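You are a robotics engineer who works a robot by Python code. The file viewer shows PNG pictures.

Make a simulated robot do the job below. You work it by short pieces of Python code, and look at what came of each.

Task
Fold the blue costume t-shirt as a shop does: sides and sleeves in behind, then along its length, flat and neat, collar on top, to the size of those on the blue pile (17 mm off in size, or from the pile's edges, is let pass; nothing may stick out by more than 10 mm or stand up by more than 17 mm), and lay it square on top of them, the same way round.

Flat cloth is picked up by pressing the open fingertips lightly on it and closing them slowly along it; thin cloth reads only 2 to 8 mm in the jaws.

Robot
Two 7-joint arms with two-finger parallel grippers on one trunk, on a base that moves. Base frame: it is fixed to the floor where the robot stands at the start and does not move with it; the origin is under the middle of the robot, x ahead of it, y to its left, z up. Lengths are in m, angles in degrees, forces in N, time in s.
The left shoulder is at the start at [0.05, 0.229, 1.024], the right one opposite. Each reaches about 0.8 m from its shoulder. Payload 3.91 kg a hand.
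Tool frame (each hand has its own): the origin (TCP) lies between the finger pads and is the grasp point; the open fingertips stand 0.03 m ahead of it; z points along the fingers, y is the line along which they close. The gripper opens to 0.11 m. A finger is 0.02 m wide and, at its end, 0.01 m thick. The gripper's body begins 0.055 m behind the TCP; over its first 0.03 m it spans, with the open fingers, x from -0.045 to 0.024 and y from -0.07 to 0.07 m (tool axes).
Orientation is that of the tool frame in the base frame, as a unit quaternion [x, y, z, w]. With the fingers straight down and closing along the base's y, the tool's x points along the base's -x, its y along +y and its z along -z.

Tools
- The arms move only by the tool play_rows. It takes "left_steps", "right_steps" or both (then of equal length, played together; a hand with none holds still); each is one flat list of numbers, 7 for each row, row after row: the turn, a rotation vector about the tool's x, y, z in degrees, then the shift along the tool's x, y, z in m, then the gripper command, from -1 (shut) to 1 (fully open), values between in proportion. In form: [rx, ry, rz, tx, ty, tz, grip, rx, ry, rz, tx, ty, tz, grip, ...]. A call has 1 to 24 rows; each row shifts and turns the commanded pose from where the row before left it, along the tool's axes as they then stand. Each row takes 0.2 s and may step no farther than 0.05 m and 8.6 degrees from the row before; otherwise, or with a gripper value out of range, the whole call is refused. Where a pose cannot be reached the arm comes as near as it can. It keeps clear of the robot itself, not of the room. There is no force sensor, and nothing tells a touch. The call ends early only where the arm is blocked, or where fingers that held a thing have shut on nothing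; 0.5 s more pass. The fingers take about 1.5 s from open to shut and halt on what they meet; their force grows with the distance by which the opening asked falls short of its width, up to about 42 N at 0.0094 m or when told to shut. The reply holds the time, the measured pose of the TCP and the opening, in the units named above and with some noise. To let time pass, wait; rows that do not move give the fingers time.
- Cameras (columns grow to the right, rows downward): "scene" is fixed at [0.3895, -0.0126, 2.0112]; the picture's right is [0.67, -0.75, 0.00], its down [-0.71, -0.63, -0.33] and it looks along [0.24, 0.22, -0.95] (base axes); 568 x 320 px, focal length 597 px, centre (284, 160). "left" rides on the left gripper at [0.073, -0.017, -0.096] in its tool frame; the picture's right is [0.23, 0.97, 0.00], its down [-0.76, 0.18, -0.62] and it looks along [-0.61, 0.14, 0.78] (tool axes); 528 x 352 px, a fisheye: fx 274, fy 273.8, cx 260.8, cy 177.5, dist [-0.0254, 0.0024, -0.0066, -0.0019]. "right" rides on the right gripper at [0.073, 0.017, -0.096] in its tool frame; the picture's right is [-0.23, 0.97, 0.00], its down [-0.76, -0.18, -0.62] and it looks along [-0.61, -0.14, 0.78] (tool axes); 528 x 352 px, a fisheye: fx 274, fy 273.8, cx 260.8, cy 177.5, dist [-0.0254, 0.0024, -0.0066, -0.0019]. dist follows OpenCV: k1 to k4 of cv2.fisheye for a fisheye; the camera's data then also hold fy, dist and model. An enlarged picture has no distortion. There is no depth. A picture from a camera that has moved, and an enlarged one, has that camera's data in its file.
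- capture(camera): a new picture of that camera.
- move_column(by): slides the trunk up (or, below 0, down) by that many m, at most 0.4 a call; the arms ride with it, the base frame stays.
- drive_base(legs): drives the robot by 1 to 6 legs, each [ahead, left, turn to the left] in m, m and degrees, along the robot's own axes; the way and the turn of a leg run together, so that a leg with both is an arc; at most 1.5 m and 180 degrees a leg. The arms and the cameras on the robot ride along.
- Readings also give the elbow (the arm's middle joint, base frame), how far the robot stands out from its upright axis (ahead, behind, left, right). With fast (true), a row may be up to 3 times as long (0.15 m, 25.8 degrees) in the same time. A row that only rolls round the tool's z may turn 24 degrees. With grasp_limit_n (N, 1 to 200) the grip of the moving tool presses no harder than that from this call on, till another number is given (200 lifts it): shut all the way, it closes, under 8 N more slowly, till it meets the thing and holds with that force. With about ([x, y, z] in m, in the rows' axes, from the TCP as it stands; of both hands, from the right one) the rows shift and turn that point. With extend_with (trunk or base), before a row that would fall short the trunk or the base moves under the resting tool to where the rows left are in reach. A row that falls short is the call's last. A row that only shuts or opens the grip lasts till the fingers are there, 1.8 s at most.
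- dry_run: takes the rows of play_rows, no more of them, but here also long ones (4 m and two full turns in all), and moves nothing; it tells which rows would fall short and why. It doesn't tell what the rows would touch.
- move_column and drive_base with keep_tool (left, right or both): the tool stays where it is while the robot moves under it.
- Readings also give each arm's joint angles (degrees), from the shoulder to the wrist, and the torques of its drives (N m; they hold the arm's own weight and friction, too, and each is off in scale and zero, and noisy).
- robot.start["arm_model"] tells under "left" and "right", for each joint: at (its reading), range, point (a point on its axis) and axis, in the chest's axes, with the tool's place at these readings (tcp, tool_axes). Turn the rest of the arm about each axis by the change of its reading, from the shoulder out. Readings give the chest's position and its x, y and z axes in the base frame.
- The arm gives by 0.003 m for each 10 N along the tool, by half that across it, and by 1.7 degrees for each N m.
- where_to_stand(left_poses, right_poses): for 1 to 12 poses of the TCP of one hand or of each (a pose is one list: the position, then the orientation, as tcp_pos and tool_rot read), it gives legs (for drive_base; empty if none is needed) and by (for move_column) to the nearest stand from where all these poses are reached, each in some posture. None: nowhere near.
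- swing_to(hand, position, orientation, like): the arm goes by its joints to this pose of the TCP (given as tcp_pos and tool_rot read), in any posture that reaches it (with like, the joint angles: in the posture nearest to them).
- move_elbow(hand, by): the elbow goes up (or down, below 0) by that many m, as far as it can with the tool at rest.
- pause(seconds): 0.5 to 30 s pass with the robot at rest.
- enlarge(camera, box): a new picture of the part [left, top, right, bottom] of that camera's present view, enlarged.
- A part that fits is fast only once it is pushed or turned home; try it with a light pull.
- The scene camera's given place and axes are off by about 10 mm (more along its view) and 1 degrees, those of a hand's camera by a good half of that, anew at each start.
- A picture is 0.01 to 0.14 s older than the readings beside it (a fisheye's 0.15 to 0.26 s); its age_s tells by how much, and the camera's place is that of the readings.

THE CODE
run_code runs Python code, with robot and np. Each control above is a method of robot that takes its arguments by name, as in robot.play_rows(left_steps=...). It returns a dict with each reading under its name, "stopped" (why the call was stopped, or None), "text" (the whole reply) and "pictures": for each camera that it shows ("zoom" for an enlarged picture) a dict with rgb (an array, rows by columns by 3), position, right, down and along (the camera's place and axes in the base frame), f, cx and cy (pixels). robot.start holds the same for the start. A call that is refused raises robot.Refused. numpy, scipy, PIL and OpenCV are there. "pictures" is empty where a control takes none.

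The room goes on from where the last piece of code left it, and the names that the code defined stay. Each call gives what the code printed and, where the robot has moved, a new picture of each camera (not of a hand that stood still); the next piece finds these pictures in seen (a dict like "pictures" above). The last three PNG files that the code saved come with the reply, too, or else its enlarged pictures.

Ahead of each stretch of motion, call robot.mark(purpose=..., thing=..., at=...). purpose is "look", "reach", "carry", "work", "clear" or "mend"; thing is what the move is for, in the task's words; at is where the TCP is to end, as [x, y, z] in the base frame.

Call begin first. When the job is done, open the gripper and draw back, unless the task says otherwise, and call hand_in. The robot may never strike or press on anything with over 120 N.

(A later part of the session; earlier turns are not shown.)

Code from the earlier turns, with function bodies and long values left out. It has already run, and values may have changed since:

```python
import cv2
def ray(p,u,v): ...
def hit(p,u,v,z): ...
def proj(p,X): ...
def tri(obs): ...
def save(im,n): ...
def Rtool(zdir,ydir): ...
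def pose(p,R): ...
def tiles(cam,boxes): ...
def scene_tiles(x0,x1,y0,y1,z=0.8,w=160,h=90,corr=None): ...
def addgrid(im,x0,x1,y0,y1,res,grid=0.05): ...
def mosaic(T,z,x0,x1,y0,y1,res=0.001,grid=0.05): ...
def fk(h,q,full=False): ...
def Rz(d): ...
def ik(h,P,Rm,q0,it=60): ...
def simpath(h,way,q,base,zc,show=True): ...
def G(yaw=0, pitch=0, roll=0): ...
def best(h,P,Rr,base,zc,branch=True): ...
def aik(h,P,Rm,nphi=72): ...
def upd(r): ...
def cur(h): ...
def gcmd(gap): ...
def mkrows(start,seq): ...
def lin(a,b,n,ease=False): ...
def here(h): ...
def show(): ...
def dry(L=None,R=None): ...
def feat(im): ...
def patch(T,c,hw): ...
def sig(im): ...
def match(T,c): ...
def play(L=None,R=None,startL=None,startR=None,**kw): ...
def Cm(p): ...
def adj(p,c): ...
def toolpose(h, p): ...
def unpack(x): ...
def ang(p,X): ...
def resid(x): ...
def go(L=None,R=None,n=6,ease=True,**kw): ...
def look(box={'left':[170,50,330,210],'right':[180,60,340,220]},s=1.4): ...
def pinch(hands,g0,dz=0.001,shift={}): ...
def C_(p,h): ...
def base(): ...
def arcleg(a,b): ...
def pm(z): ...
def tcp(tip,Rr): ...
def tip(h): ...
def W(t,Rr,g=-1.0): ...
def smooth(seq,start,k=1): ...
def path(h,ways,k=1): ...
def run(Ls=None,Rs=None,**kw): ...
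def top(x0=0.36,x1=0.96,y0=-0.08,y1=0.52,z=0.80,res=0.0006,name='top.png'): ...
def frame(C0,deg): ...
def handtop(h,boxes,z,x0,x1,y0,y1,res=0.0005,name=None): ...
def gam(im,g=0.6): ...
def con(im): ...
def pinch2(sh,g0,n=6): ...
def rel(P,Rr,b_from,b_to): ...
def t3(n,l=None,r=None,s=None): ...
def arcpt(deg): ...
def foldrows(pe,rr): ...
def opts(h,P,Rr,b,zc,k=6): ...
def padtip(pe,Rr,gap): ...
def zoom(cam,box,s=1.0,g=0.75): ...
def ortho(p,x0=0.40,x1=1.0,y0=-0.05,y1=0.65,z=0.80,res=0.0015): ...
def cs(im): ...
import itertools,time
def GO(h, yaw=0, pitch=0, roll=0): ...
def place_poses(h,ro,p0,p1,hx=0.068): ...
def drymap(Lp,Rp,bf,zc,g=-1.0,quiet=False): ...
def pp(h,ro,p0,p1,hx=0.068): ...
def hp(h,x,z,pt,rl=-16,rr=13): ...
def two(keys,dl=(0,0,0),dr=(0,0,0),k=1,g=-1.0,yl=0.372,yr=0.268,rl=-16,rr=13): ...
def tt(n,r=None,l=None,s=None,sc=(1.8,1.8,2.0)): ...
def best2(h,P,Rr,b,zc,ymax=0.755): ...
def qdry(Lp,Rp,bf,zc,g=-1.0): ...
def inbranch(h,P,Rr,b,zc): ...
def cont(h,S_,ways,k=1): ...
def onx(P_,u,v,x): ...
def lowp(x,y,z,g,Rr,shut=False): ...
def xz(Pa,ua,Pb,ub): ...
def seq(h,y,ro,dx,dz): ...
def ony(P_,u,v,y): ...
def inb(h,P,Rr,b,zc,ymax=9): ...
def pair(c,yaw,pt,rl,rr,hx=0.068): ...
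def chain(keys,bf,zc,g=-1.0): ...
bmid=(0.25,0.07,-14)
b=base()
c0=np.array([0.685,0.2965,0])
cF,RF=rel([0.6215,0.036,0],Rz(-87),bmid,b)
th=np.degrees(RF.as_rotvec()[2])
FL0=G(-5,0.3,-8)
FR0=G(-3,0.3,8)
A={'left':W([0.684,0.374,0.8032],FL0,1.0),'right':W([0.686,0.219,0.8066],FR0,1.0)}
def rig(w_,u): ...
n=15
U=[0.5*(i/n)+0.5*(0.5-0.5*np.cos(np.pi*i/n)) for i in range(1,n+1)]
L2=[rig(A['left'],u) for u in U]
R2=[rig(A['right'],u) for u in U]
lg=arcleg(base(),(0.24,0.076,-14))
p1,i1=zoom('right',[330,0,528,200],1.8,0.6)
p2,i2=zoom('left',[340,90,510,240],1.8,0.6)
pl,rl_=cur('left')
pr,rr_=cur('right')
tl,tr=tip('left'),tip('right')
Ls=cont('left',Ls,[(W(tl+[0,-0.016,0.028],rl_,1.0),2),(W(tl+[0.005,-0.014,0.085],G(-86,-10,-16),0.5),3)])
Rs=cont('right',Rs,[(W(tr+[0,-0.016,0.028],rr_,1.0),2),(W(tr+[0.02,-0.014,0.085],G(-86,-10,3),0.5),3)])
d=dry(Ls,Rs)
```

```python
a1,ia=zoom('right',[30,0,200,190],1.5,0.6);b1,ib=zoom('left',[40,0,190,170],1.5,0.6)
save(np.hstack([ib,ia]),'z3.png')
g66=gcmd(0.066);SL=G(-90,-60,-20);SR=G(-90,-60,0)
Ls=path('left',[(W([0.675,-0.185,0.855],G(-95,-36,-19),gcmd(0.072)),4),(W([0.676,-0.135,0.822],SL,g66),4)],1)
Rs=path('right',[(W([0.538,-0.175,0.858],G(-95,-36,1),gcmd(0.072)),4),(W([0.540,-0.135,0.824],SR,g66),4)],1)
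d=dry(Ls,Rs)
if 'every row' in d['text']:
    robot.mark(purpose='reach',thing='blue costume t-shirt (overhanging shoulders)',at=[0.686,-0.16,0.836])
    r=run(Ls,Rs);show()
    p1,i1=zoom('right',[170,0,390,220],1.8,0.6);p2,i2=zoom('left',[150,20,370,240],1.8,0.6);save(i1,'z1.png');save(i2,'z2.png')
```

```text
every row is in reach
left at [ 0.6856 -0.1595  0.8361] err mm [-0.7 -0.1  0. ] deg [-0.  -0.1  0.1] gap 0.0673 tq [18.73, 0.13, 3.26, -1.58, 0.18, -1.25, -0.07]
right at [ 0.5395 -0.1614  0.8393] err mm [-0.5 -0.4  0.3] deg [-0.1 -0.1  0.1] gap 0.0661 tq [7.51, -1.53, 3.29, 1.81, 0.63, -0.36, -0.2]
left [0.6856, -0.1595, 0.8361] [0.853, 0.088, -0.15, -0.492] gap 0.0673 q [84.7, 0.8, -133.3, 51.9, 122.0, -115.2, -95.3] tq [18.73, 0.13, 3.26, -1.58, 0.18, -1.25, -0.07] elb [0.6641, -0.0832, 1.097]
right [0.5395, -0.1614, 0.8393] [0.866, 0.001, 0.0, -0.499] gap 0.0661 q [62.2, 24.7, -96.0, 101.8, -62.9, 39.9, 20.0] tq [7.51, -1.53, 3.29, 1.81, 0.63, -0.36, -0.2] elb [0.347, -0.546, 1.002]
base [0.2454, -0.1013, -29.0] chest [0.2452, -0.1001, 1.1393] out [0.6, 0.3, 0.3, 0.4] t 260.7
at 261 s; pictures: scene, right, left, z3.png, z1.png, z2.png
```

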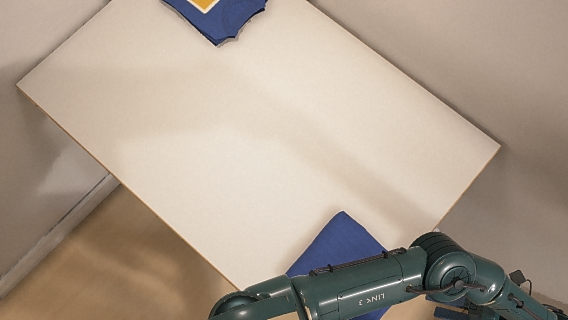

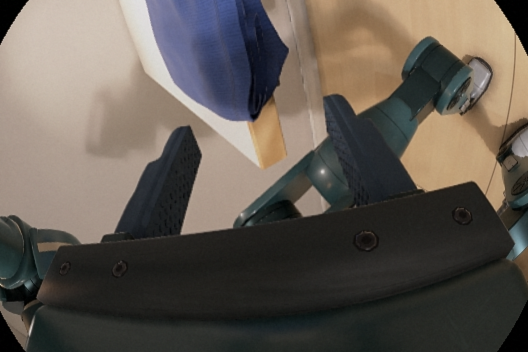

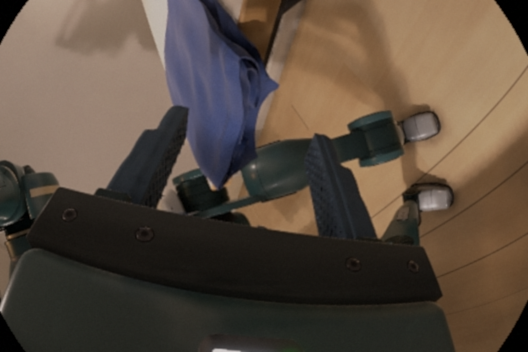

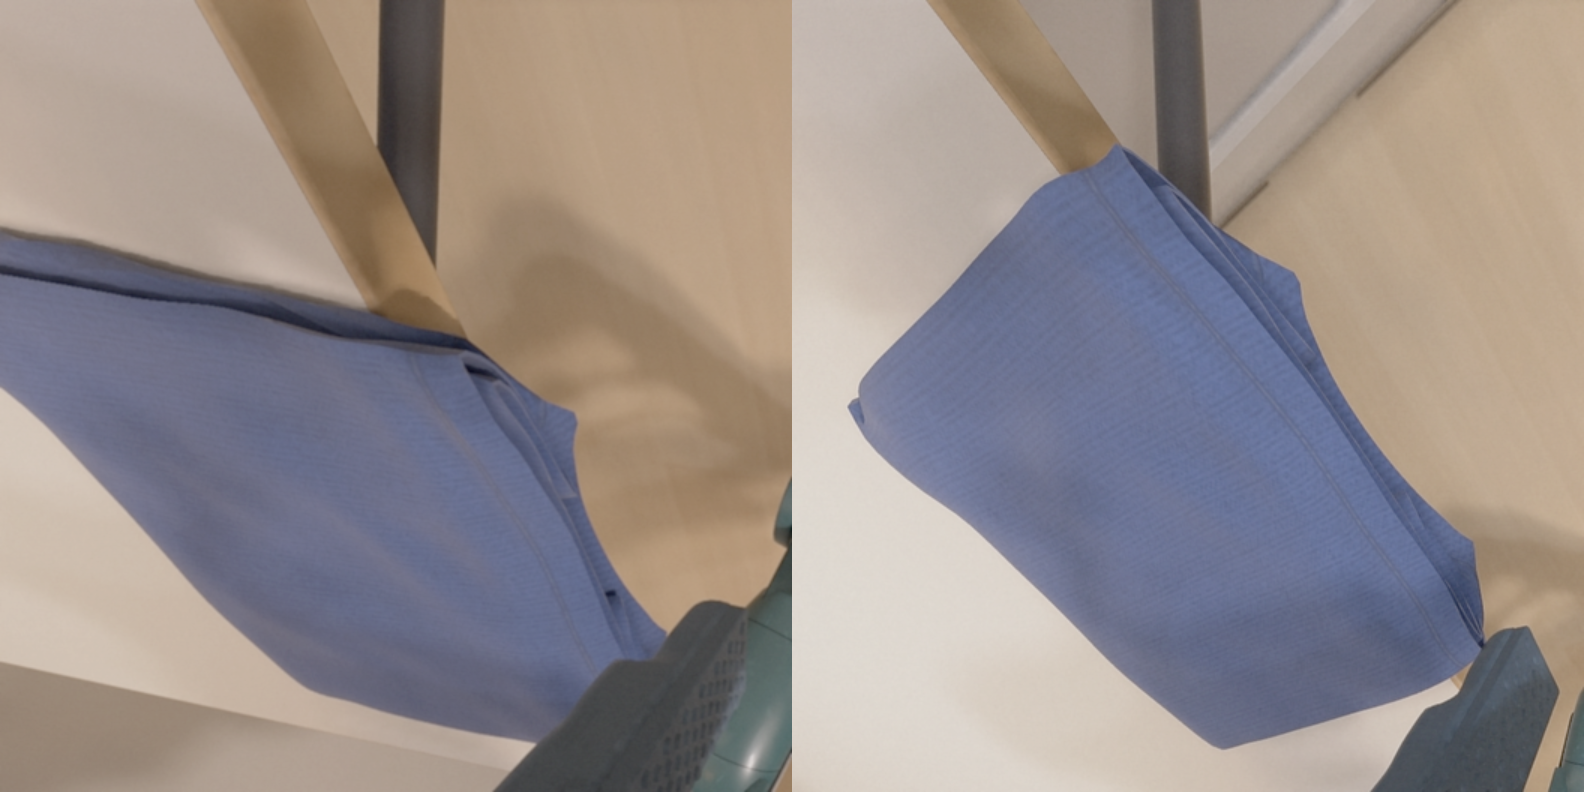

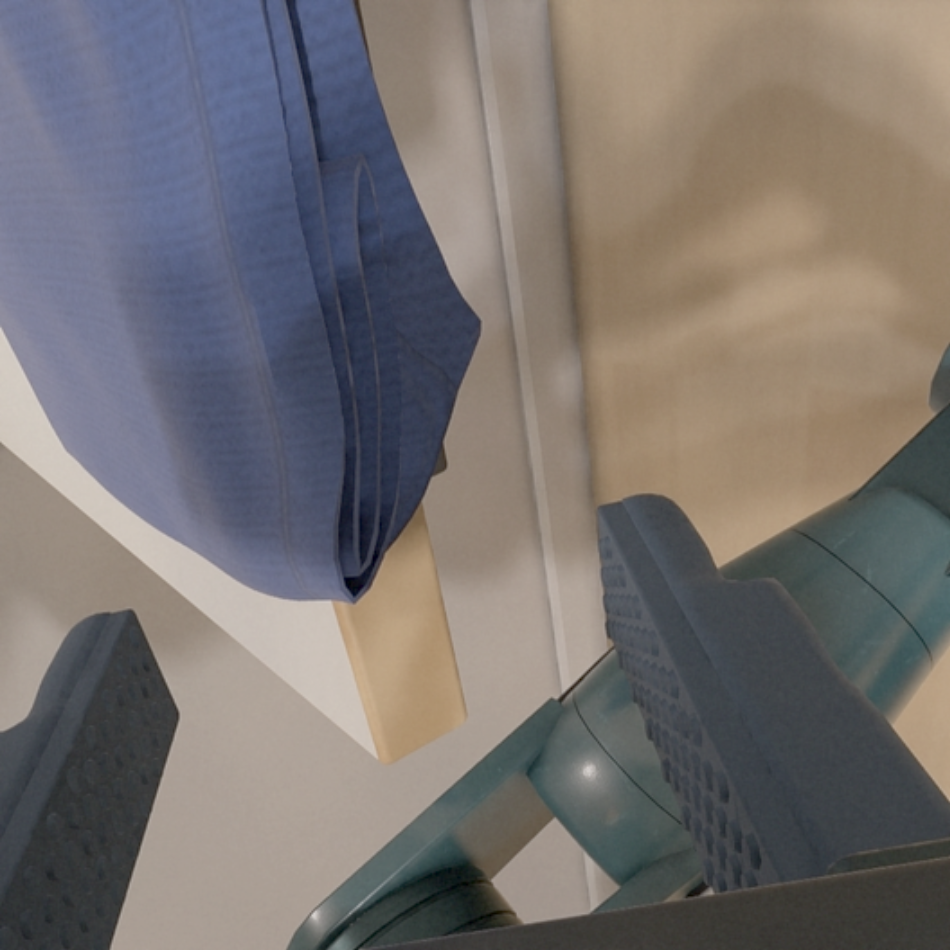

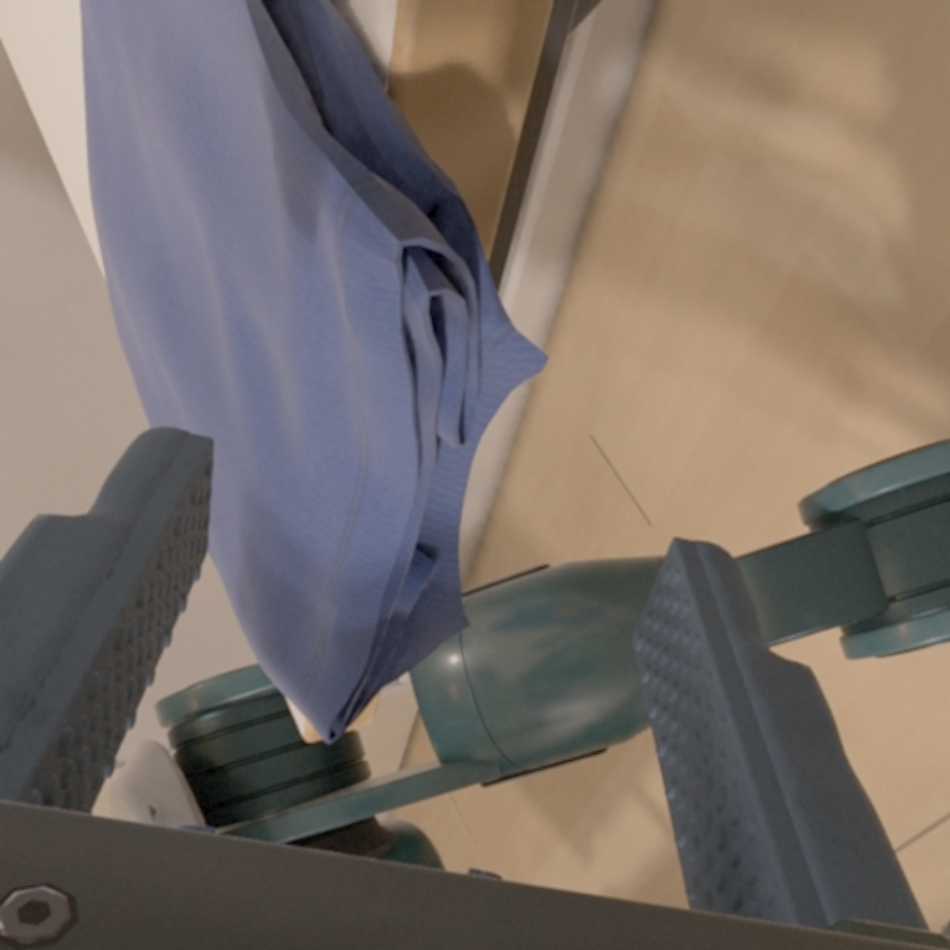

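```python
A1,B1,PR,PL=C_(a1,'right'),C_(b1,'left'),C_(p1,'right'),C_(p2,'left')
def t2(n,Pa,a,Pb,b): X,e=tri([(Pa,a[0]/1.5,a[1]/1.5),(Pb,b[0]/1.8,b[1]/1.8)]);print(n,X.round(4),e)
t2('L collar tip',B1,(576,412),PL,(547,360));t2('L hem corner',B1,(462,352),PL,(402,243));t2('L flap inner',B1,(572,497),PL,(458,445));t2('L back corner',B1,(497,385),PL,(430,293))
t2('R collar tip',A1,(682,541),PR,(480,322));t2('R hem corner',A1,(692,648),PR,(353,602));t2('R flap inner',A1,(620,497),PR,(360,157))
def yz(Pa,ua,Pb,ub):
    A=[];b_=[]
    for P_,u in ((Pa,ua),(Pb,ub)):
        d=ray(P_,*u);n=np.array([-d[2],d[1]]);A.append(n);b_.append(n@P_['position'][[1,2]])
    return np.linalg.solve(A,b_).round(4)
print('L top edge',yz(B1,(290/1.5,175/1.5),PL,(392/1.8,40/1.8)),'bottom',yz(B1,(400/1.5,195/1.5),PL,(520/1.8,130/1.8)))
print('R top edge',yz(A1,(200/1.5,88/1.5),PR,(352/1.8,680/1.8)),'bottom',yz(A1,(275/1.5,75/1.5),PR,(448/1.8,620/1.8)))
print('hits',hit(B1,290/1.5,175/1.5,0.7965),hit(PL,392/1.8,40/1.8,0.7965),hit(A1,200/1.5,88/1.5,0.8015),hit(PR,352/1.8,680/1.8,0.8015))
for n,P_,uv in (('L shoulder corner',PL,(455,190)),('L sh edge',PL,(490,280)),('R sh edge',PR,(445,450)),('R sh edge2',PR,(400,535))):
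    print(n,[ony(P_,uv[0]/1.8,uv[1]/1.8,y) for y in (-0.075,-0.085)])
```

```text
L collar tip [ 0.6617 -0.0897  0.7731] [array([-2.4, -0.5]), array([2.2, 2.4])]
L hem corner [ 0.6944 -0.0935  0.812 ] [array([-3.2, -1.3]), array([2.6, 3.7])]
L flap inner [ 0.6338 -0.0826  0.7842] [array([-1.2, -0.1]), array([1.1, 1.2])]
L back corner [ 0.6824 -0.0915  0.8038] [array([-3.7, -1.3]), array([3., 4.])]
R collar tip [ 0.5604 -0.0968  0.7725] [array([-0.3, -0.2]), array([0.4, 0.7])]
R hem corner [ 0.5229 -0.099   0.8111] [array([0.2, 0.1]), array([-0.2, -0.3])]
R flap inner [ 0.5881 -0.0935  0.7877] [array([-1.7, -1.7]), array([1.9, 5. ])]
L top edge [-0.0543  0.7997] bottom [-0.0623  0.7756]
R top edge [-0.0594  0.8009] bottom [-0.0589  0.7705]
hits [ 0.72702018 -0.05048584  0.7965    ] [ 0.70102189 -0.04788258  0.7965    ] [ 0.73004079 -0.05999586  0.8015    ] [ 0.48352068 -0.06097252  0.8015    ]
L shoulder corner [array([ 0.6908, -0.075 ,  0.7943]), array([ 0.6978, -0.085 ,  0.8004])]
L sh edge [array([ 0.6713, -0.075 ,  0.7824]), array([ 0.6797, -0.085 ,  0.7894])]
R sh edge [array([ 0.5334, -0.075 ,  0.7717]), array([ 0.5372, -0.085 ,  0.7774])]
R sh edge2 [array([ 0.52  , -0.075 ,  0.7866]), array([ 0.5246, -0.085 ,  0.7914])]
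at 261 s; pictures: none, as the robot has not moved
```

```python
SL=G(-90,-60,-20);SR=G(-90,-60,0)
Ls=path('left',[(lowp(0.680,-0.115,0.768,0.10,SL),3),(lowp(0.675,-0.063,0.748,0.10,SL),3)],0)
Rs=path('right',[(lowp(0.544,-0.12,0.768,0.10,SR),3),(lowp(0.545,-0.068,0.747,0.10,SR),3)],0)
Lc=cont('left',Ls,[(lowp(0.675,-0.0625,0.775,0.075,SL),2),(lowp(0.675,-0.062,0.795,0.045,SL),3),(lowp(0.675,-0.061,0.802,0.018,SL),3),(lowp(0.675,-0.060,0.805,0.008,SL,True),1),(lowp(0.675,-0.060,0.805,0.008,SL,True),1)],0)
Rc=cont('right',Rs,[(lowp(0.545,-0.067,0.777,0.075,SR),2),(lowp(0.545,-0.066,0.799,0.045,SR),3),(lowp(0.545,-0.065,0.807,0.018,SR),3),(lowp(0.545,-0.064,0.810,0.008,SR,True),1),(lowp(0.545,-0.064,0.810,0.008,SR,True),1)],0)
d=dry(Lc,Rc)
if 'every row' in d['text']:
    robot.mark(purpose='reach',thing='blue costume t-shirt (overhanging shoulders)',at=[0.685,-0.08,0.823])
    r=run(Ls,Rs);show()
    look({'left':[120,50,400,260],'right':[130,20,410,230]},1.4)
```

```text
every row is in reach
left at [ 0.6851 -0.0629  0.8066] err mm [-0.2 -0.5  1.2] deg [ 0.1 -0.1  0.1] gap 0.1003 tq [17.54, 0.88, 4.15, -0.57, 0.2, -1.17, 0.02]
right at [ 0.5445 -0.0696  0.8052] err mm [-0.5 -0.6 -0.1] deg [-0.1 -0.1  0.1] gap 0.0999 tq [6.33, -2.23, 3.95, 2.58, 0.66, -0.43, -0.19]
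left [0.6851, -0.0629, 0.8066] [0.852, 0.088, -0.15, -0.493] gap 0.1003 q [86.7, 15.4, -136.6, 72.0, 117.1, -105.2, -91.2] tq [17.54, 0.88, 4.15, -0.57, 0.2, -1.17, 0.02] elb [0.6972, -0.011, 1.107]
right [0.5445, -0.0696, 0.8052] [0.866, 0.001, 0.0, -0.499] gap 0.0999 q [59.4, 9.6, -101.6, 93.5, -69.7, 31.3, 26.9] tq [6.33, -2.23, 3.95, 2.58, 0.66, -0.43, -0.19] elb [0.3919, -0.481, 0.9778]
base [0.2454, -0.1013, -29.0] chest [0.2453, -0.1003, 1.1393] out [0.56, 0.3, 0.37, 0.32] t 263.1
at 263 s; pictures: scene, right, left, look.png
```

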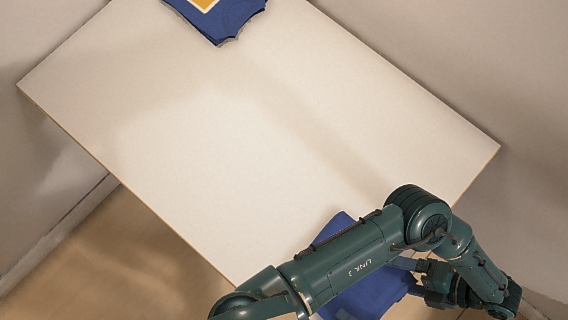

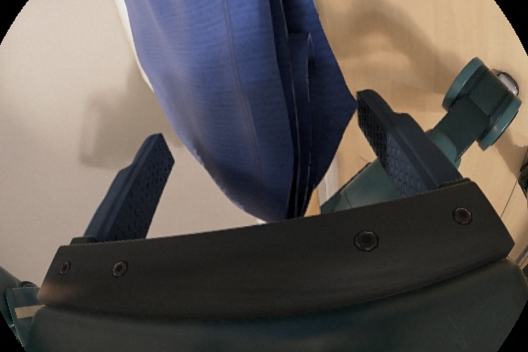

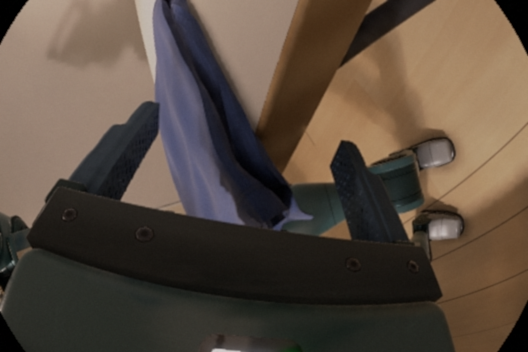

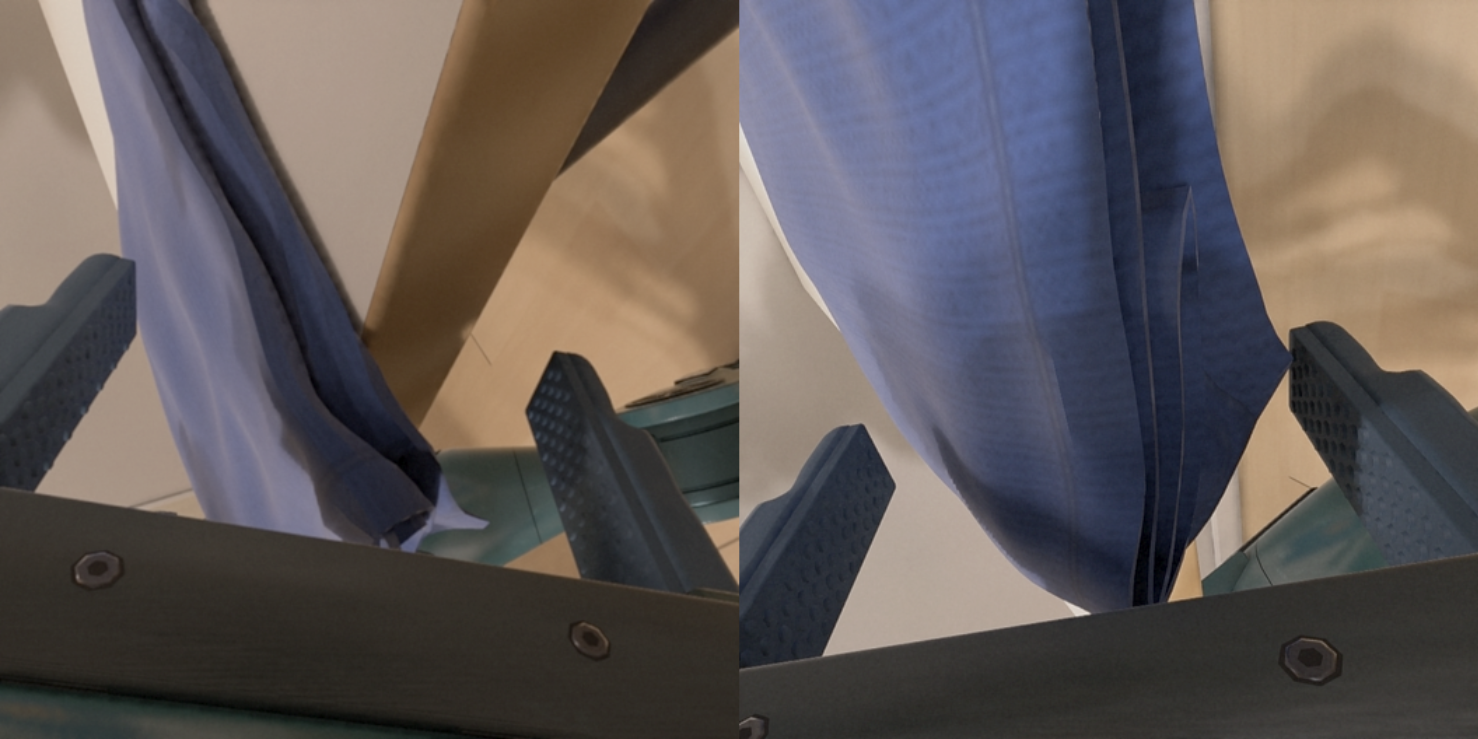

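```python
Lc=path('left',[(lowp(0.675,-0.061,0.772,0.078,SL),2),(lowp(0.675,-0.065,0.795,0.048,SL),3),(lowp(0.675,-0.066,0.801,0.018,SL),3),(lowp(0.675,-0.066,0.803,0.008,SL,True),1),(lowp(0.675,-0.066,0.803,0.008,SL,True),1)],0)
Rc=path('right',[(lowp(0.545,-0.066,0.772,0.078,SR),2),(lowp(0.545,-0.070,0.798,0.048,SR),3),(lowp(0.545,-0.071,0.805,0.018,SR),3),(lowp(0.545,-0.071,0.807,0.008,SR,True),1),(lowp(0.545,-0.071,0.807,0.008,SR,True),1)],0)
robot.mark(purpose='reach',thing='blue costume t-shirt (overhanging shoulders)',at=[0.685,-0.088,0.82])
r=run(Lc,Rc)
look({'left':[150,20,350,220],'right':[150,0,370,220]},1.4)
```

```text
left at [ 0.6849 -0.0886  0.8226] err mm [-0.4 -0.2  2. ] deg [ 0.2 -0.1  0.1] gap 0.0065 tq [16.33, 0.0, 4.2, -1.08, 0.1, -0.45, -0.02]
right at [ 0.5445 -0.0952  0.8261] err mm [-0.5 -0.2  0.6] deg [-0.1 -0.2  0. ] gap 0.0061 tq [6.25, -0.62, 3.03, 2.01, 0.51, -0.22, -0.26]
at 266 s; pictures: scene, right, left, look.png
```

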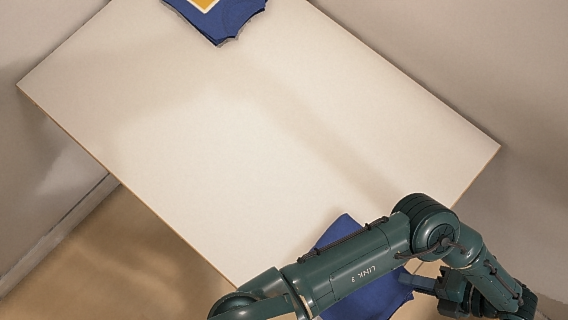

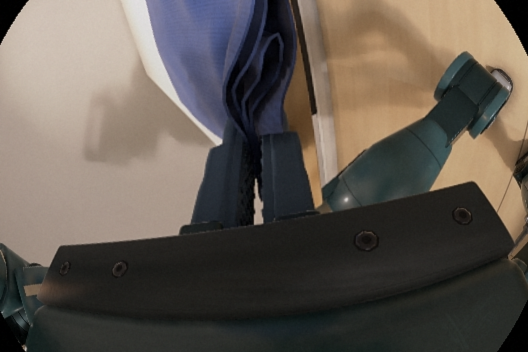

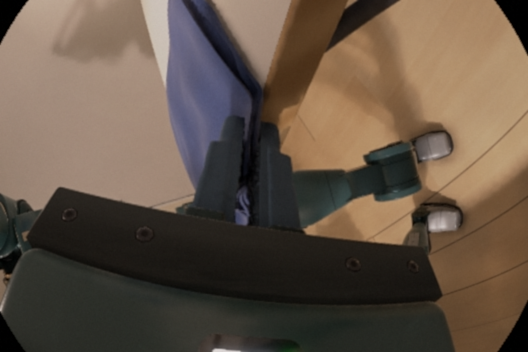

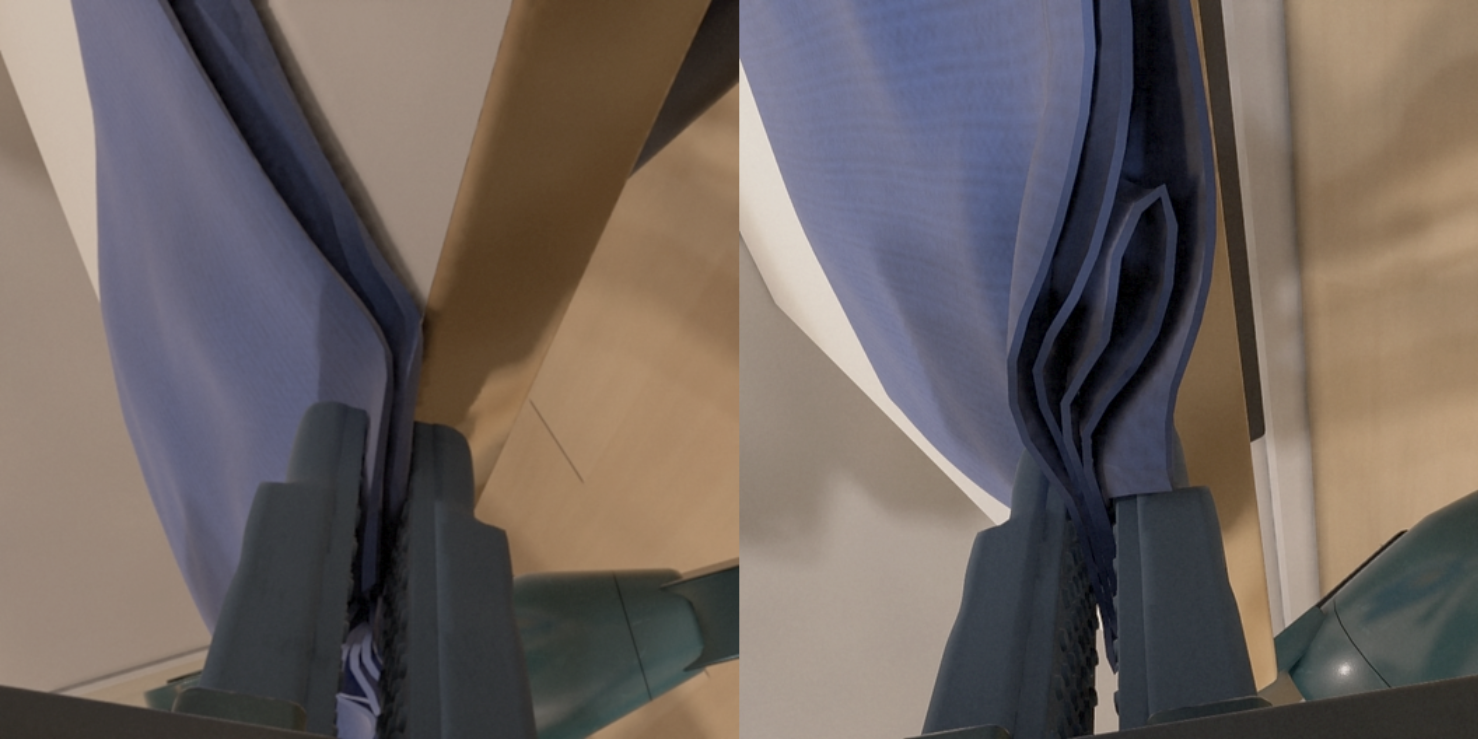

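```python
def both(keys,k=1,hx=0.065,g=-1.0,dzr=0.004):
    # keys: (centre of the two tips, yaw, pitch, roll left, roll right, rows)
    out=[]
    for h,s in (('left',1),('right',-1)):
        ways=[]
        for c,yw,pt,rl,rr,n in keys:
            ways.append((W(np.array(c,float)+Rz(yw).apply([0,s*hx,0])+[0,0,dzr if s<0 else 0],G(yw,pt,rl if s>0 else rr),g),n))
        out.append(path(h,ways,k))
    return out
Ls,Rs=both([((0.61,-0.060,0.832),-90,-53,-20,0,2),((0.61,-0.040,0.888),-90,-37,-20,0,3),((0.612,-0.018,0.95),-90,-24,-20,0,3),((0.615,-0.010,1.0),-89,-15,-20,0,3),((0.62,-0.025,1.04),-84,-9,-20,0,3)])
for i in range(len(Rs)): Rs[i]=(Rs[i][0]+[0,-0.005*max(0,1-i/14)-0.000,0],Rs[i][1],Rs[i][2])
d=dry(Ls,Rs)
if 'every row' in d['text']:
    robot.mark(purpose='carry',thing='blue costume t-shirt (to the blue pile)',at=[0.69,-0.02,1.068])
    r=run(Ls,Rs);show()
    look({'left':[100,0,400,260],'right':[100,0,400,260]},1.4)
for bx,by,bh in itertools.product((0.28,),(0.42,0.45,0.48),(18,23,28)):
  for p0,p1_ in ((45,40),(55,45)):
    row=[]
    for h,ros in (('left',(-20,-25,-30,-35,-40)),('right',(0,-5,-10,-15,-20))):
        got=None
        for ro in ros:
            s=[]
            for u,(y,z) in zip((0,0.5,1),((0.75,1.03),(0.69,0.96),(0.585,0.85))):
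                Rr=G(90,p0+(p1_-p0)*u,ro);s.append(inb(h,tcp([0.906+(0.065 if h=='right' else -0.065),y,z],Rr),Rr,(bx,by,bh),1.14,0.745)[0])
            if min(s)>6: got=(ro,min(s));break
        row.append(got)
    if row[0] and row[1]: print(bx,by,bh,p0,p1_,row)
```

```text
every row is in reach
left at [ 0.6942 -0.0214  1.0701] err mm [-1.1  0.1  2.3] deg [ 0.1  0.1 -0. ] gap 0.0065 tq [11.65, -2.74, 6.95, -1.31, 0.32, -0.2, 0.03]
right at [ 0.5555 -0.0365  1.0742] err mm [-0.3  0.3  0.6] deg [-0.  -0.  -0.1] gap 0.0061 tq [5.88, 5.32, 3.47, -2.6, 0.18, -0.09, -0.24]
left [0.6942, -0.0214, 1.0701] [0.98, 0.065, -0.178, -0.069] gap 0.0065 q [129.5, 59.8, -119.7, 107.0, 127.4, -102.7, -99.2] tq [11.65, -2.74, 6.95, -1.31, 0.32, -0.2, 0.03] elb [0.6469, 0.235, 1.2399]
right [0.5555, -0.0365, 1.0742] [0.996, 0.051, -0.004, -0.078] gap 0.0061 q [118.1, -17.9, -88.1, 85.2, -59.3, 77.3, 66.9] tq [5.88, 5.32, 3.47, -2.6, 0.18, -0.09, -0.24] elb [0.4559, -0.3481, 1.2761]
base [0.2454, -0.1013, -29.0] chest [0.2453, -0.1, 1.1391] out [0.48, 0.3, 0.56, 0.3] t 268.7
0.28 0.42 23 55 45 [(-30, 8), (-20, 26)]
0.28 0.42 28 45 40 [(-35, 7), (-15, 25)]
0.28 0.42 28 55 45 [(-40, 8), (-10, 27)]
0.28 0.45 18 55 45 [(-30, 10), (-20, 22)]
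0.28 0.45 23 45 40 [(-35, 8), (-20, 28)]
0.28 0.45 23 55 45 [(-40, 8), (-15, 32)]
at 269 s; pictures: scene, right, left, look.png
```

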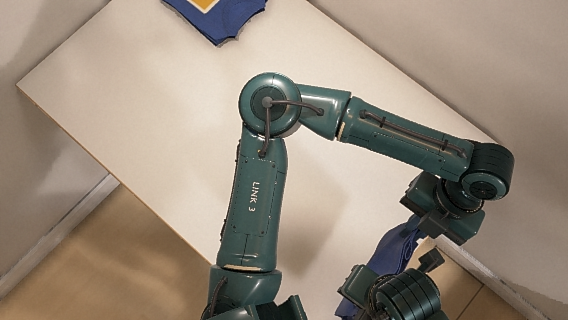

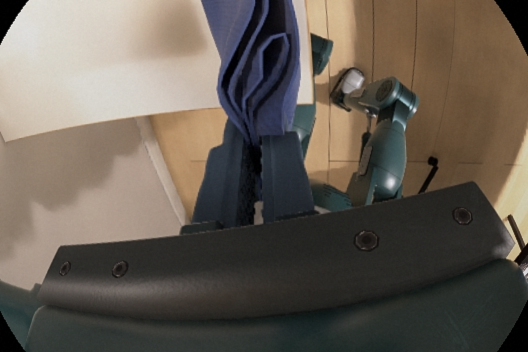

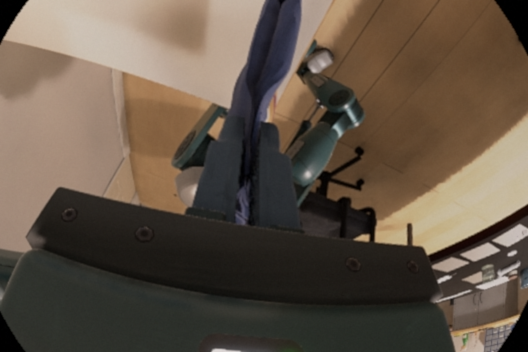

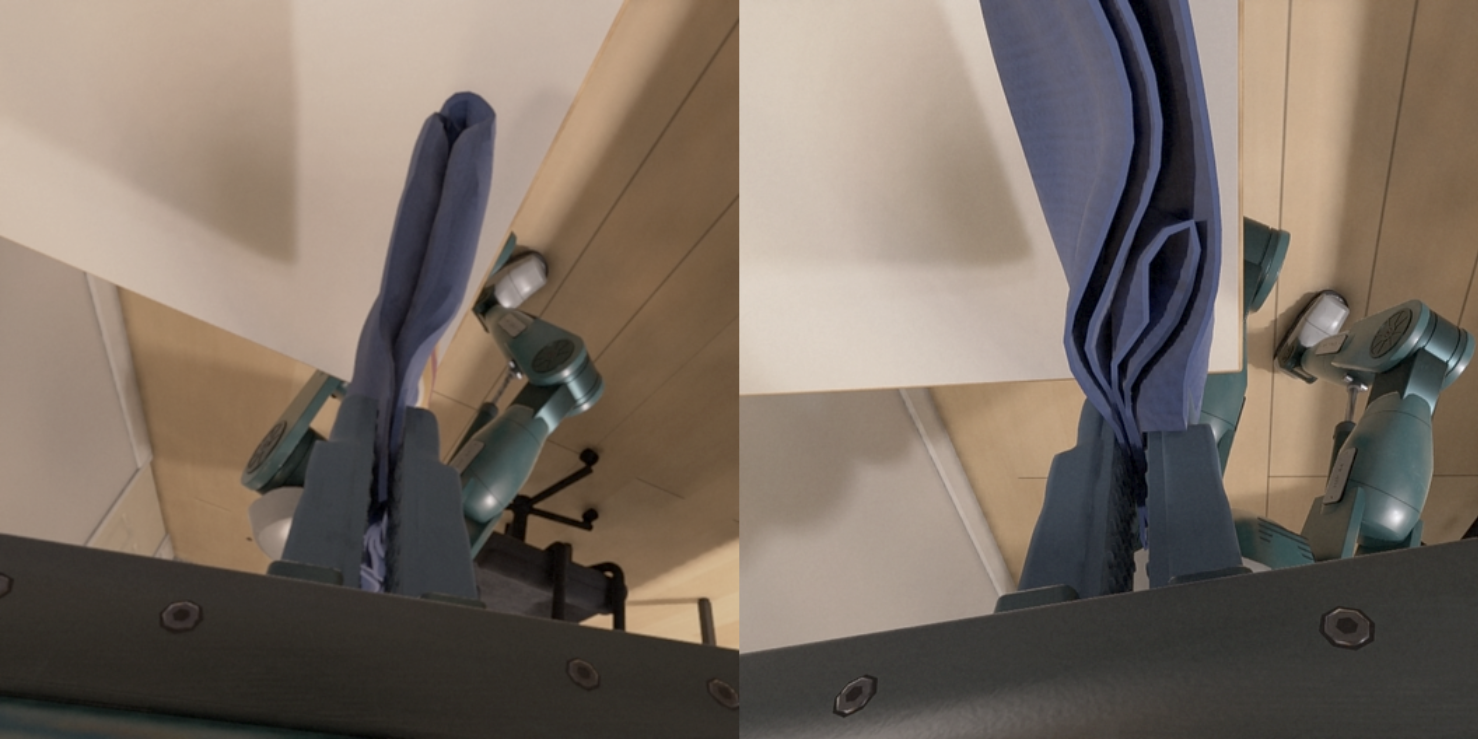

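```python
def elbmax(h,P,Rr,b,zc):
    B=Rz(b[2]);o=np.array([b[0],b[1],zc]);r=aik(h,B.inv().apply(np.array(P)-o),(B.inv()*Rr).as_matrix())
    if r is None: return None
    q,el,mg,Wr=r;el=B.apply(el)+o;return round(float(el[:,1].max()),3),round(float(el[:,0].max()),2),int(q[0,3])
pts=((0.752,1.035,52),(0.745,1.0,52),(0.69,0.965,48),(0.63,0.91,44),(0.59,0.85,42),(0.52,0.87,35))
for bf in ((0.285,0.40,22),(0.285,0.42,22),(0.285,0.44,20),(0.285,0.40,26),(0.285,0.38,28),(0.285,0.42,18)):
  for rl,rr in ((-28,-14),(-33,-16)):
    print(bf,rl,rr)
    for h,ro,x in (('left',rl,0.841),('right',rr,0.971)):
        print('   ',h[0],[elbmax(h,tcp([x,y,z],G(90,pt,ro)),G(90,pt,ro),bf,1.14) for y,z,pt in pts])
```

```text
(0.285, 0.4, 22) -28 -14
    l [(0.794, 0.51, 79), (0.79, 0.51, 79), (0.759, 0.53, 77), (0.718, 0.55, 71), (0.679, 0.56, 63), (0.638, 0.56, 58)]
    r [None, None, (0.425, 0.71, 31), (0.436, 0.72, 46), (0.428, 0.72, 49), (0.434, 0.73, 61)]
(0.285, 0.4, 22) -33 -16
    l [(0.81, 0.5, 85), (0.805, 0.51, 84), (0.775, 0.53, 82), (0.733, 0.55, 76), (0.695, 0.56, 68), (0.655, 0.56, 64)]
    r [None, None, (0.435, 0.71, 36), (0.443, 0.72, 49), (0.435, 0.73, 52), (0.44, 0.73, 64)]
(0.285, 0.42, 22) -28 -14
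    l [(0.803, 0.52, 79), (0.798, 0.52, 79), (0.765, 0.54, 76), (0.721, 0.55, 69), (0.681, 0.56, 60), (0.638, 0.55, 54)]
    r [None, (0.411, 0.68, 10), (0.454, 0.72, 39), (0.458, 0.73, 51), (0.449, 0.73, 53), (0.452, 0.73, 64)]
(0.285, 0.42, 22) -33 -16
    l [(0.818, 0.51, 84), (0.813, 0.51, 84), (0.781, 0.53, 81), (0.737, 0.55, 75), (0.697, 0.56, 66), (0.655, 0.56, 61)]
    r [(0.421, 0.68, 13), (0.438, 0.69, 22), (0.462, 0.72, 43), (0.465, 0.73, 54), (0.455, 0.73, 56), (0.457, 0.73, 66)]
(0.285, 0.44, 20) -28 -14
    l [(0.815, 0.53, 81), (0.811, 0.53, 80), (0.776, 0.55, 76), (0.73, 0.56, 69), (0.689, 0.56, 60), (0.644, 0.56, 53)]
    r [None, (0.438, 0.69, 19), (0.466, 0.71, 41), (0.468, 0.72, 51), (0.457, 0.72, 53), (0.459, 0.72, 63)]
(0.285, 0.44, 20) -33 -16
    l [(0.831, 0.52, 86), (0.826, 0.53, 85), (0.791, 0.54, 82), (0.746, 0.56, 75), (0.705, 0.56, 66), (0.661, 0.56, 60)]
    r [(0.446, 0.68, 20), (0.455, 0.69, 26), (0.474, 0.71, 44), (0.475, 0.72, 54), (0.464, 0.72, 56), (0.465, 0.72, 66)]
(0.285, 0.4, 26) -28 -14
    l [(0.782, 0.5, 74), (0.778, 0.5, 74), (0.747, 0.52, 72), (0.705, 0.53, 66), (0.665, 0.54, 57), (0.624, 0.54, 52)]
    r [(0.409, 0.68, 10), (0.43, 0.7, 21), (0.456, 0.73, 43), (0.459, 0.74, 54), (0.45, 0.74, 56), (0.453, 0.74, 67)]
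(0.285, 0.4, 26) -33 -16
    l [(0.798, 0.49, 80), (0.794, 0.5, 79), (0.763, 0.51, 77), (0.722, 0.53, 72), (0.683, 0.54, 63), (0.643, 0.54, 59)]
    r [(0.435, 0.7, 22), (0.444, 0.71, 28), (0.463, 0.73, 46), (0.465, 0.74, 57), (0.456, 0.74, 59), (0.458, 0.74, 70)]
(0.285, 0.38, 28) -28 -14
    l [(0.766, 0.49, 72), (0.762, 0.49, 72), (0.733, 0.51, 70), (0.693, 0.52, 65), (0.654, 0.53, 56), (0.616, 0.53, 53)]
    r [None, (0.405, 0.69, 13), (0.443, 0.73, 41), (0.448, 0.74, 53), (0.44, 0.75, 56), (0.444, 0.75, 67)]
(0.285, 0.38, 28) -33 -16
    l [(0.782, 0.48, 77), (0.778, 0.49, 77), (0.75, 0.5, 76), (0.71, 0.52, 71), (0.673, 0.53, 63), (0.635, 0.53, 60)]
    r [(0.41, 0.69, 13), (0.426, 0.7, 23), (0.45, 0.73, 44), (0.454, 0.74, 56), (0.446, 0.75, 59), (0.449, 0.75, 70)]
(0.285, 0.42, 18) -28 -14
    l [(0.814, 0.53, 84), (0.809, 0.53, 83), (0.776, 0.55, 80), (0.733, 0.57, 74), (0.693, 0.57, 65), (0.651, 0.57, 60)]
    r [None, None, (0.419, 0.69, 25), (0.434, 0.71, 42), (0.425, 0.71, 45), (0.432, 0.71, 57)]
(0.285, 0.42, 18) -33 -16
    l [(0.828, 0.52, 89), (0.824, 0.52, 88), (0.791, 0.54, 86), (0.747, 0.56, 79), (0.708, 0.57, 71), (0.666, 0.57, 66)]
    r [None, None, (0.432, 0.69, 31), (0.442, 0.71, 45), (0.433, 0.71, 48), (0.439, 0.71, 60)]
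at 269 s; pictures: none, as the robot has not moved
```

```python
out=[]
for by,bh,rl,p0 in itertools.product((0.34,0.36,0.38,0.40,0.42,0.44),(24,28,32,36,40),(-20,-24,-28,-32),(40,50,58)):
    bf=(0.285,by,bh);rr=rl+19
    pp_=((0.752,1.03,p0),(0.745,1.0,p0),(0.69,0.965,(2*p0+40)/3),(0.59,0.85,40))
    l=[elbmax('left',tcp([0.841,y,z],G(90,pt,rl)),G(90,pt,rl),bf,1.14) for y,z,pt in pp_]
    r_=[elbmax('right',tcp([0.971,y,z],G(90,pt,rr)),G(90,pt,rr),bf,1.14) for y,z,pt in pp_]
    if None in l or None in r_: continue
    j=min(min(a[2] for a in l),min(a[2] for a in r_));ey=max(a[0] for a in l)
    if j>=22 and ey<=0.765: out.append((ey,j,by,bh,rl,p0,[a[2] for a in l],[a[2] for a in r_]))
out.sort(key=lambda a:(-a[4],a[0]))
for o in out[:40]: print(o)
```

```text
(0.726, 23, 0.42, 32, -20, 58, [53, 52, 48, 25], [23, 26, 42, 51])
(0.678, 28, 0.36, 40, -24, 58, [46, 46, 45, 28], [34, 36, 50, 60])
(0.685, 22, 0.36, 40, -24, 50, [46, 46, 46, 28], [22, 28, 47, 60])
(0.688, 24, 0.38, 40, -24, 58, [46, 46, 44, 24], [42, 44, 55, 63])
(0.695, 24, 0.38, 40, -24, 50, [46, 46, 45, 24], [34, 38, 52, 63])
(0.71, 30, 0.38, 36, -24, 58, [54, 53, 51, 36], [30, 33, 47, 57])
(0.718, 32, 0.4, 36, -24, 58, [54, 53, 50, 32], [39, 41, 52, 60])
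(0.726, 26, 0.42, 36, -24, 58, [53, 52, 48, 26], [46, 47, 57, 63])
(0.727, 30, 0.4, 36, -24, 50, [54, 54, 51, 32], [30, 34, 50, 60])
(0.736, 26, 0.42, 36, -24, 50, [53, 53, 50, 26], [39, 42, 54, 63])
(0.737, 25, 0.4, 32, -24, 58, [60, 59, 57, 41], [25, 29, 44, 54])
(0.744, 35, 0.42, 32, -24, 58, [59, 59, 55, 37], [35, 38, 49, 57])
(0.748, 24, 0.42, 36, -24, 40, [53, 54, 51, 26], [24, 30, 50, 63])
(0.751, 32, 0.44, 32, -24, 58, [58, 57, 53, 32], [42, 44, 54, 60])
(0.754, 25, 0.42, 32, -24, 50, [60, 60, 56, 37], [25, 30, 46, 57])
(0.762, 32, 0.44, 32, -24, 50, [59, 59, 55, 32], [35, 39, 51, 60])
(0.686, 33, 0.34, 40, -28, 58, [53, 52, 52, 41], [33, 36, 50, 61])
(0.698, 39, 0.36, 40, -28, 58, [53, 53, 52, 39], [42, 44, 56, 65])
(0.705, 33, 0.36, 40, -28, 50, [53, 53, 53, 39], [33, 37, 53, 65])
(0.708, 36, 0.38, 40, -28, 58, [54, 53, 51, 36], [48, 50, 60, 68])
(0.716, 36, 0.38, 40, -28, 50, [53, 53, 52, 36], [42, 45, 58, 68])
(0.717, 30, 0.36, 36, -28, 58, [60, 60, 58, 47], [30, 33, 48, 59])
(0.717, 32, 0.4, 40, -28, 58, [53, 53, 50, 32], [54, 56, 64, 71])
(0.725, 28, 0.38, 40, -28, 40, [52, 53, 53, 36], [28, 34, 53, 68])
(0.726, 32, 0.4, 40, -28, 50, [53, 53, 51, 32], [49, 51, 62, 71])
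(0.726, 28, 0.42, 40, -28, 58, [53, 52, 49, 28], [59, 60, 68, 73])
(0.727, 39, 0.38, 36, -28, 58, [60, 59, 58, 44], [39, 41, 53, 62])
(0.735, 30, 0.38, 36, -28, 50, [60, 60, 59, 44], [30, 34, 50, 62])
(0.735, 28, 0.42, 40, -28, 50, [53, 53, 50, 28], [54, 56, 66, 73])
(0.736, 41, 0.4, 36, -28, 58, [60, 59, 57, 41], [46, 48, 58, 65])
(0.736, 32, 0.4, 40, -28, 40, [53, 53, 52, 32], [38, 42, 58, 71])
(0.744, 25, 0.38, 32, -28, 58, [66, 66, 64, 51], [25, 29, 45, 56])
(0.744, 38, 0.42, 36, -28, 58, [59, 58, 55, 38], [52, 53, 62, 68])
(0.745, 39, 0.4, 36, -28, 50, [60, 60, 58, 41], [39, 43, 56, 65])
(0.746, 28, 0.42, 40, -28, 40, [53, 53, 52, 28], [46, 49, 63, 73])
(0.752, 33, 0.44, 36, -28, 58, [58, 57, 53, 33], [57, 58, 66, 71])
(0.753, 36, 0.4, 32, -28, 58, [66, 65, 62, 49], [36, 38, 51, 59])
(0.754, 38, 0.42, 36, -28, 50, [60, 59, 57, 38], [46, 49, 60, 68])
(0.756, 24, 0.4, 36, -28, 40, [59, 60, 59, 41], [24, 30, 51, 65])
(0.761, 43, 0.42, 32, -28, 58, [65, 64, 61, 45], [43, 45, 56, 63])
at 269 s; pictures: none, as the robot has not moved
```

```python
ims=[]
for h,box in (('left',[150,80,370,230]),('right',[150,70,370,230])):
    p,im=zoom(h,box,1.7,0.6);P_=C_(p,h);im=im.copy()
    for rad,col in ((0.10,(255,255,0)),(0.17,(255,0,0))):
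        pts=np.array([[0.2453+rad*np.cos(t),-0.10+rad*np.sin(t),0.785] for t in np.linspace(0,2*np.pi,90)])
        for u,v in proj(P_,pts)*1.7: cv2.circle(im,(int(u),int(v)),2,col,-1)
    ims.append(im)
save(np.hstack(ims),'z1.png')
```

```text
at 270 s; pictures: z1.png
```

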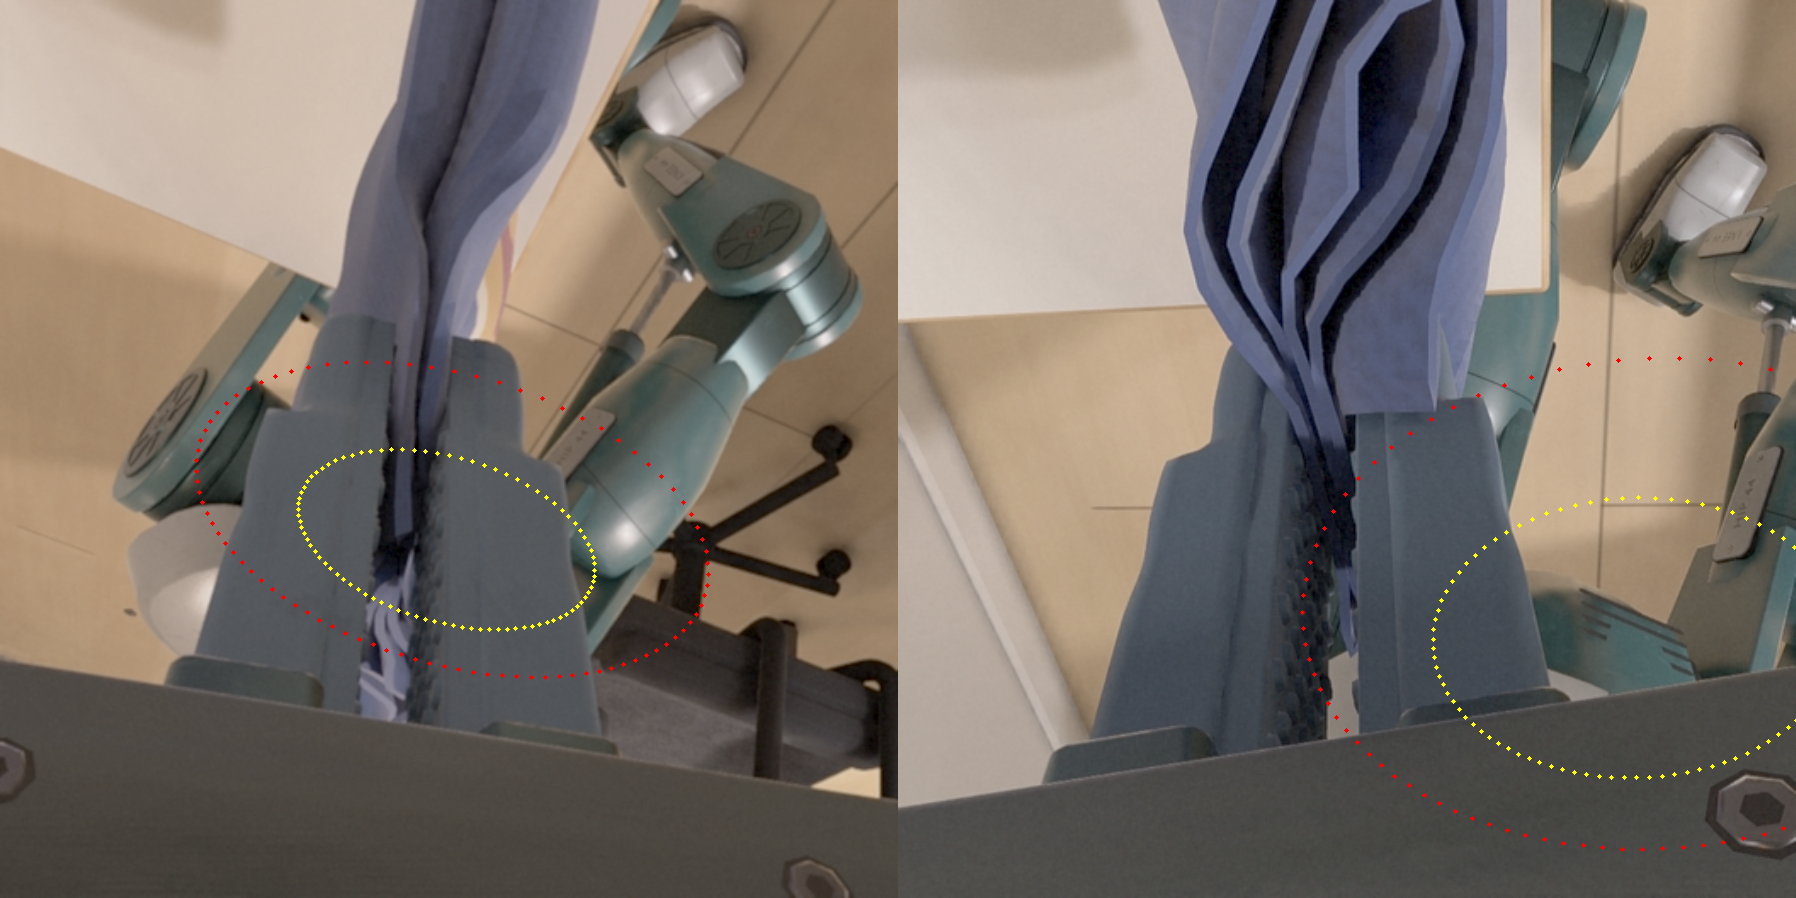

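```python
def wr(p,b): return np.array([b[0],b[1],0])+Rz(b[2]).apply(p)
b=base()
Ls,Rs=both([((0.655,-0.12,1.05),-62,0,-21,-1,5),(wr([0.52,-0.02,1.05],b),b[2]+2,14,-22,-2,7)])
d=dry(Ls,Rs)
if 'every row' in d['text']:
    robot.mark(purpose='carry',thing='blue costume t-shirt (to the blue pile)',at=[0.84,0.72,1.05])
    r=run(Ls,Rs)
    if not r['stopped']:
        r=upd(robot.drive_base(legs=[arcleg(base(),(0.23,0.19,37))]));CMD={};show()
        b=base()
        Ls,Rs=both([(wr([0.62,-0.055,1.048],b),b[2]+28,36,-24,-5,6),(wr([0.705,-0.089,1.04],b),b[2]+53,53,-26,-7,7)])
        d=dry(Ls,Rs)
        if 'every row' in d['text'] and not r['stopped']:
            r=run(Ls,Rs);show();print(tip('left'),tip('right'))
```

```text
every row is in reach
left at [ 0.7186 -0.2995  1.0788] err mm [0.  0.1 1.8] deg [-0.2 -0.4 -0.1] gap 0.0061 tq [15.32, 0.47, 6.92, -2.29, 0.07, 0.76, -0.01]
right at [ 0.6544 -0.424   1.0832] err mm [0.2 0.2 0.1] deg [ 0.1  0.1 -0.2] gap 0.0061 tq [9.58, -0.21, 3.58, -2.1, -0.18, -0.04, -0.2]
left [0.5975, 0.5516, 1.0783] [0.435, 0.872, 0.028, 0.221] gap 0.0061 q [127.2, 27.6, -120.6, 95.0, 123.2, -52.1, -36.3] tq [16.07, -0.2, 6.91, -2.34, 0.12, 0.6, 0.09] elb [0.233, 0.6501, 1.3022]
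right [0.6868, 0.4437, 1.0833] [0.424, 0.897, 0.105, 0.07] gap 0.0061 q [111.0, 24.7, -95.5, 89.4, -84.6, 88.8, -27.8] tq [8.97, 0.98, 3.72, -1.49, -0.28, -0.2, -0.26] elb [0.69, 0.122, 1.2419]
base [0.2286, 0.1964, 37.6] chest [0.2274, 0.1961, 1.1392] out [0.56, 0.3, 0.43, 0.4] t 275.9
every row is in reach
left at [0.7626 0.5334 1.0564] err mm [ 0.3 -0.1  0.2] deg [-0.2  0.1 -0.2] gap 0.0061 tq [18.47, 2.95, 4.38, -2.56, -0.55, -0.26, 0.0]
right at [0.9027 0.5318 1.0609] err mm [ 0.9 -0.9 -1. ] deg [ 0.2  0.2 -0.1] gap 0.0061 tq [11.56, -0.28, 2.93, 1.09, 0.53, -0.69, -0.24]
left [0.7626, 0.5334, 1.0564] [0.097, 0.873, 0.434, 0.199] gap 0.0061 q [110.7, -14.8, -120.2, 58.2, 67.8, -75.5, 29.0] tq [18.47, 2.95, 4.38, -2.56, -0.55, -0.26, 0.0] elb [0.4092, 0.5019, 1.2342]
right [0.9027, 0.5318, 1.0609] [0.024, 0.893, 0.447, 0.051] gap 0.0061 q [88.5, 22.9, -76.3, 43.2, -74.4, 50.3, -127.8] tq [11.56, -0.28, 2.93, 1.09, 0.53, -0.69, -0.24] elb [0.7019, 0.142, 1.137]
base [0.229, 0.1961, 37.5] chest [0.2284, 0.1955, 1.1395] out [0.77, 0.3, 0.3, 0.4] t 280.1
[0.77555604 0.55498564 1.04008433] [0.90607479 0.55566644 1.04303932]
at 280 s; pictures: scene, right, left
```

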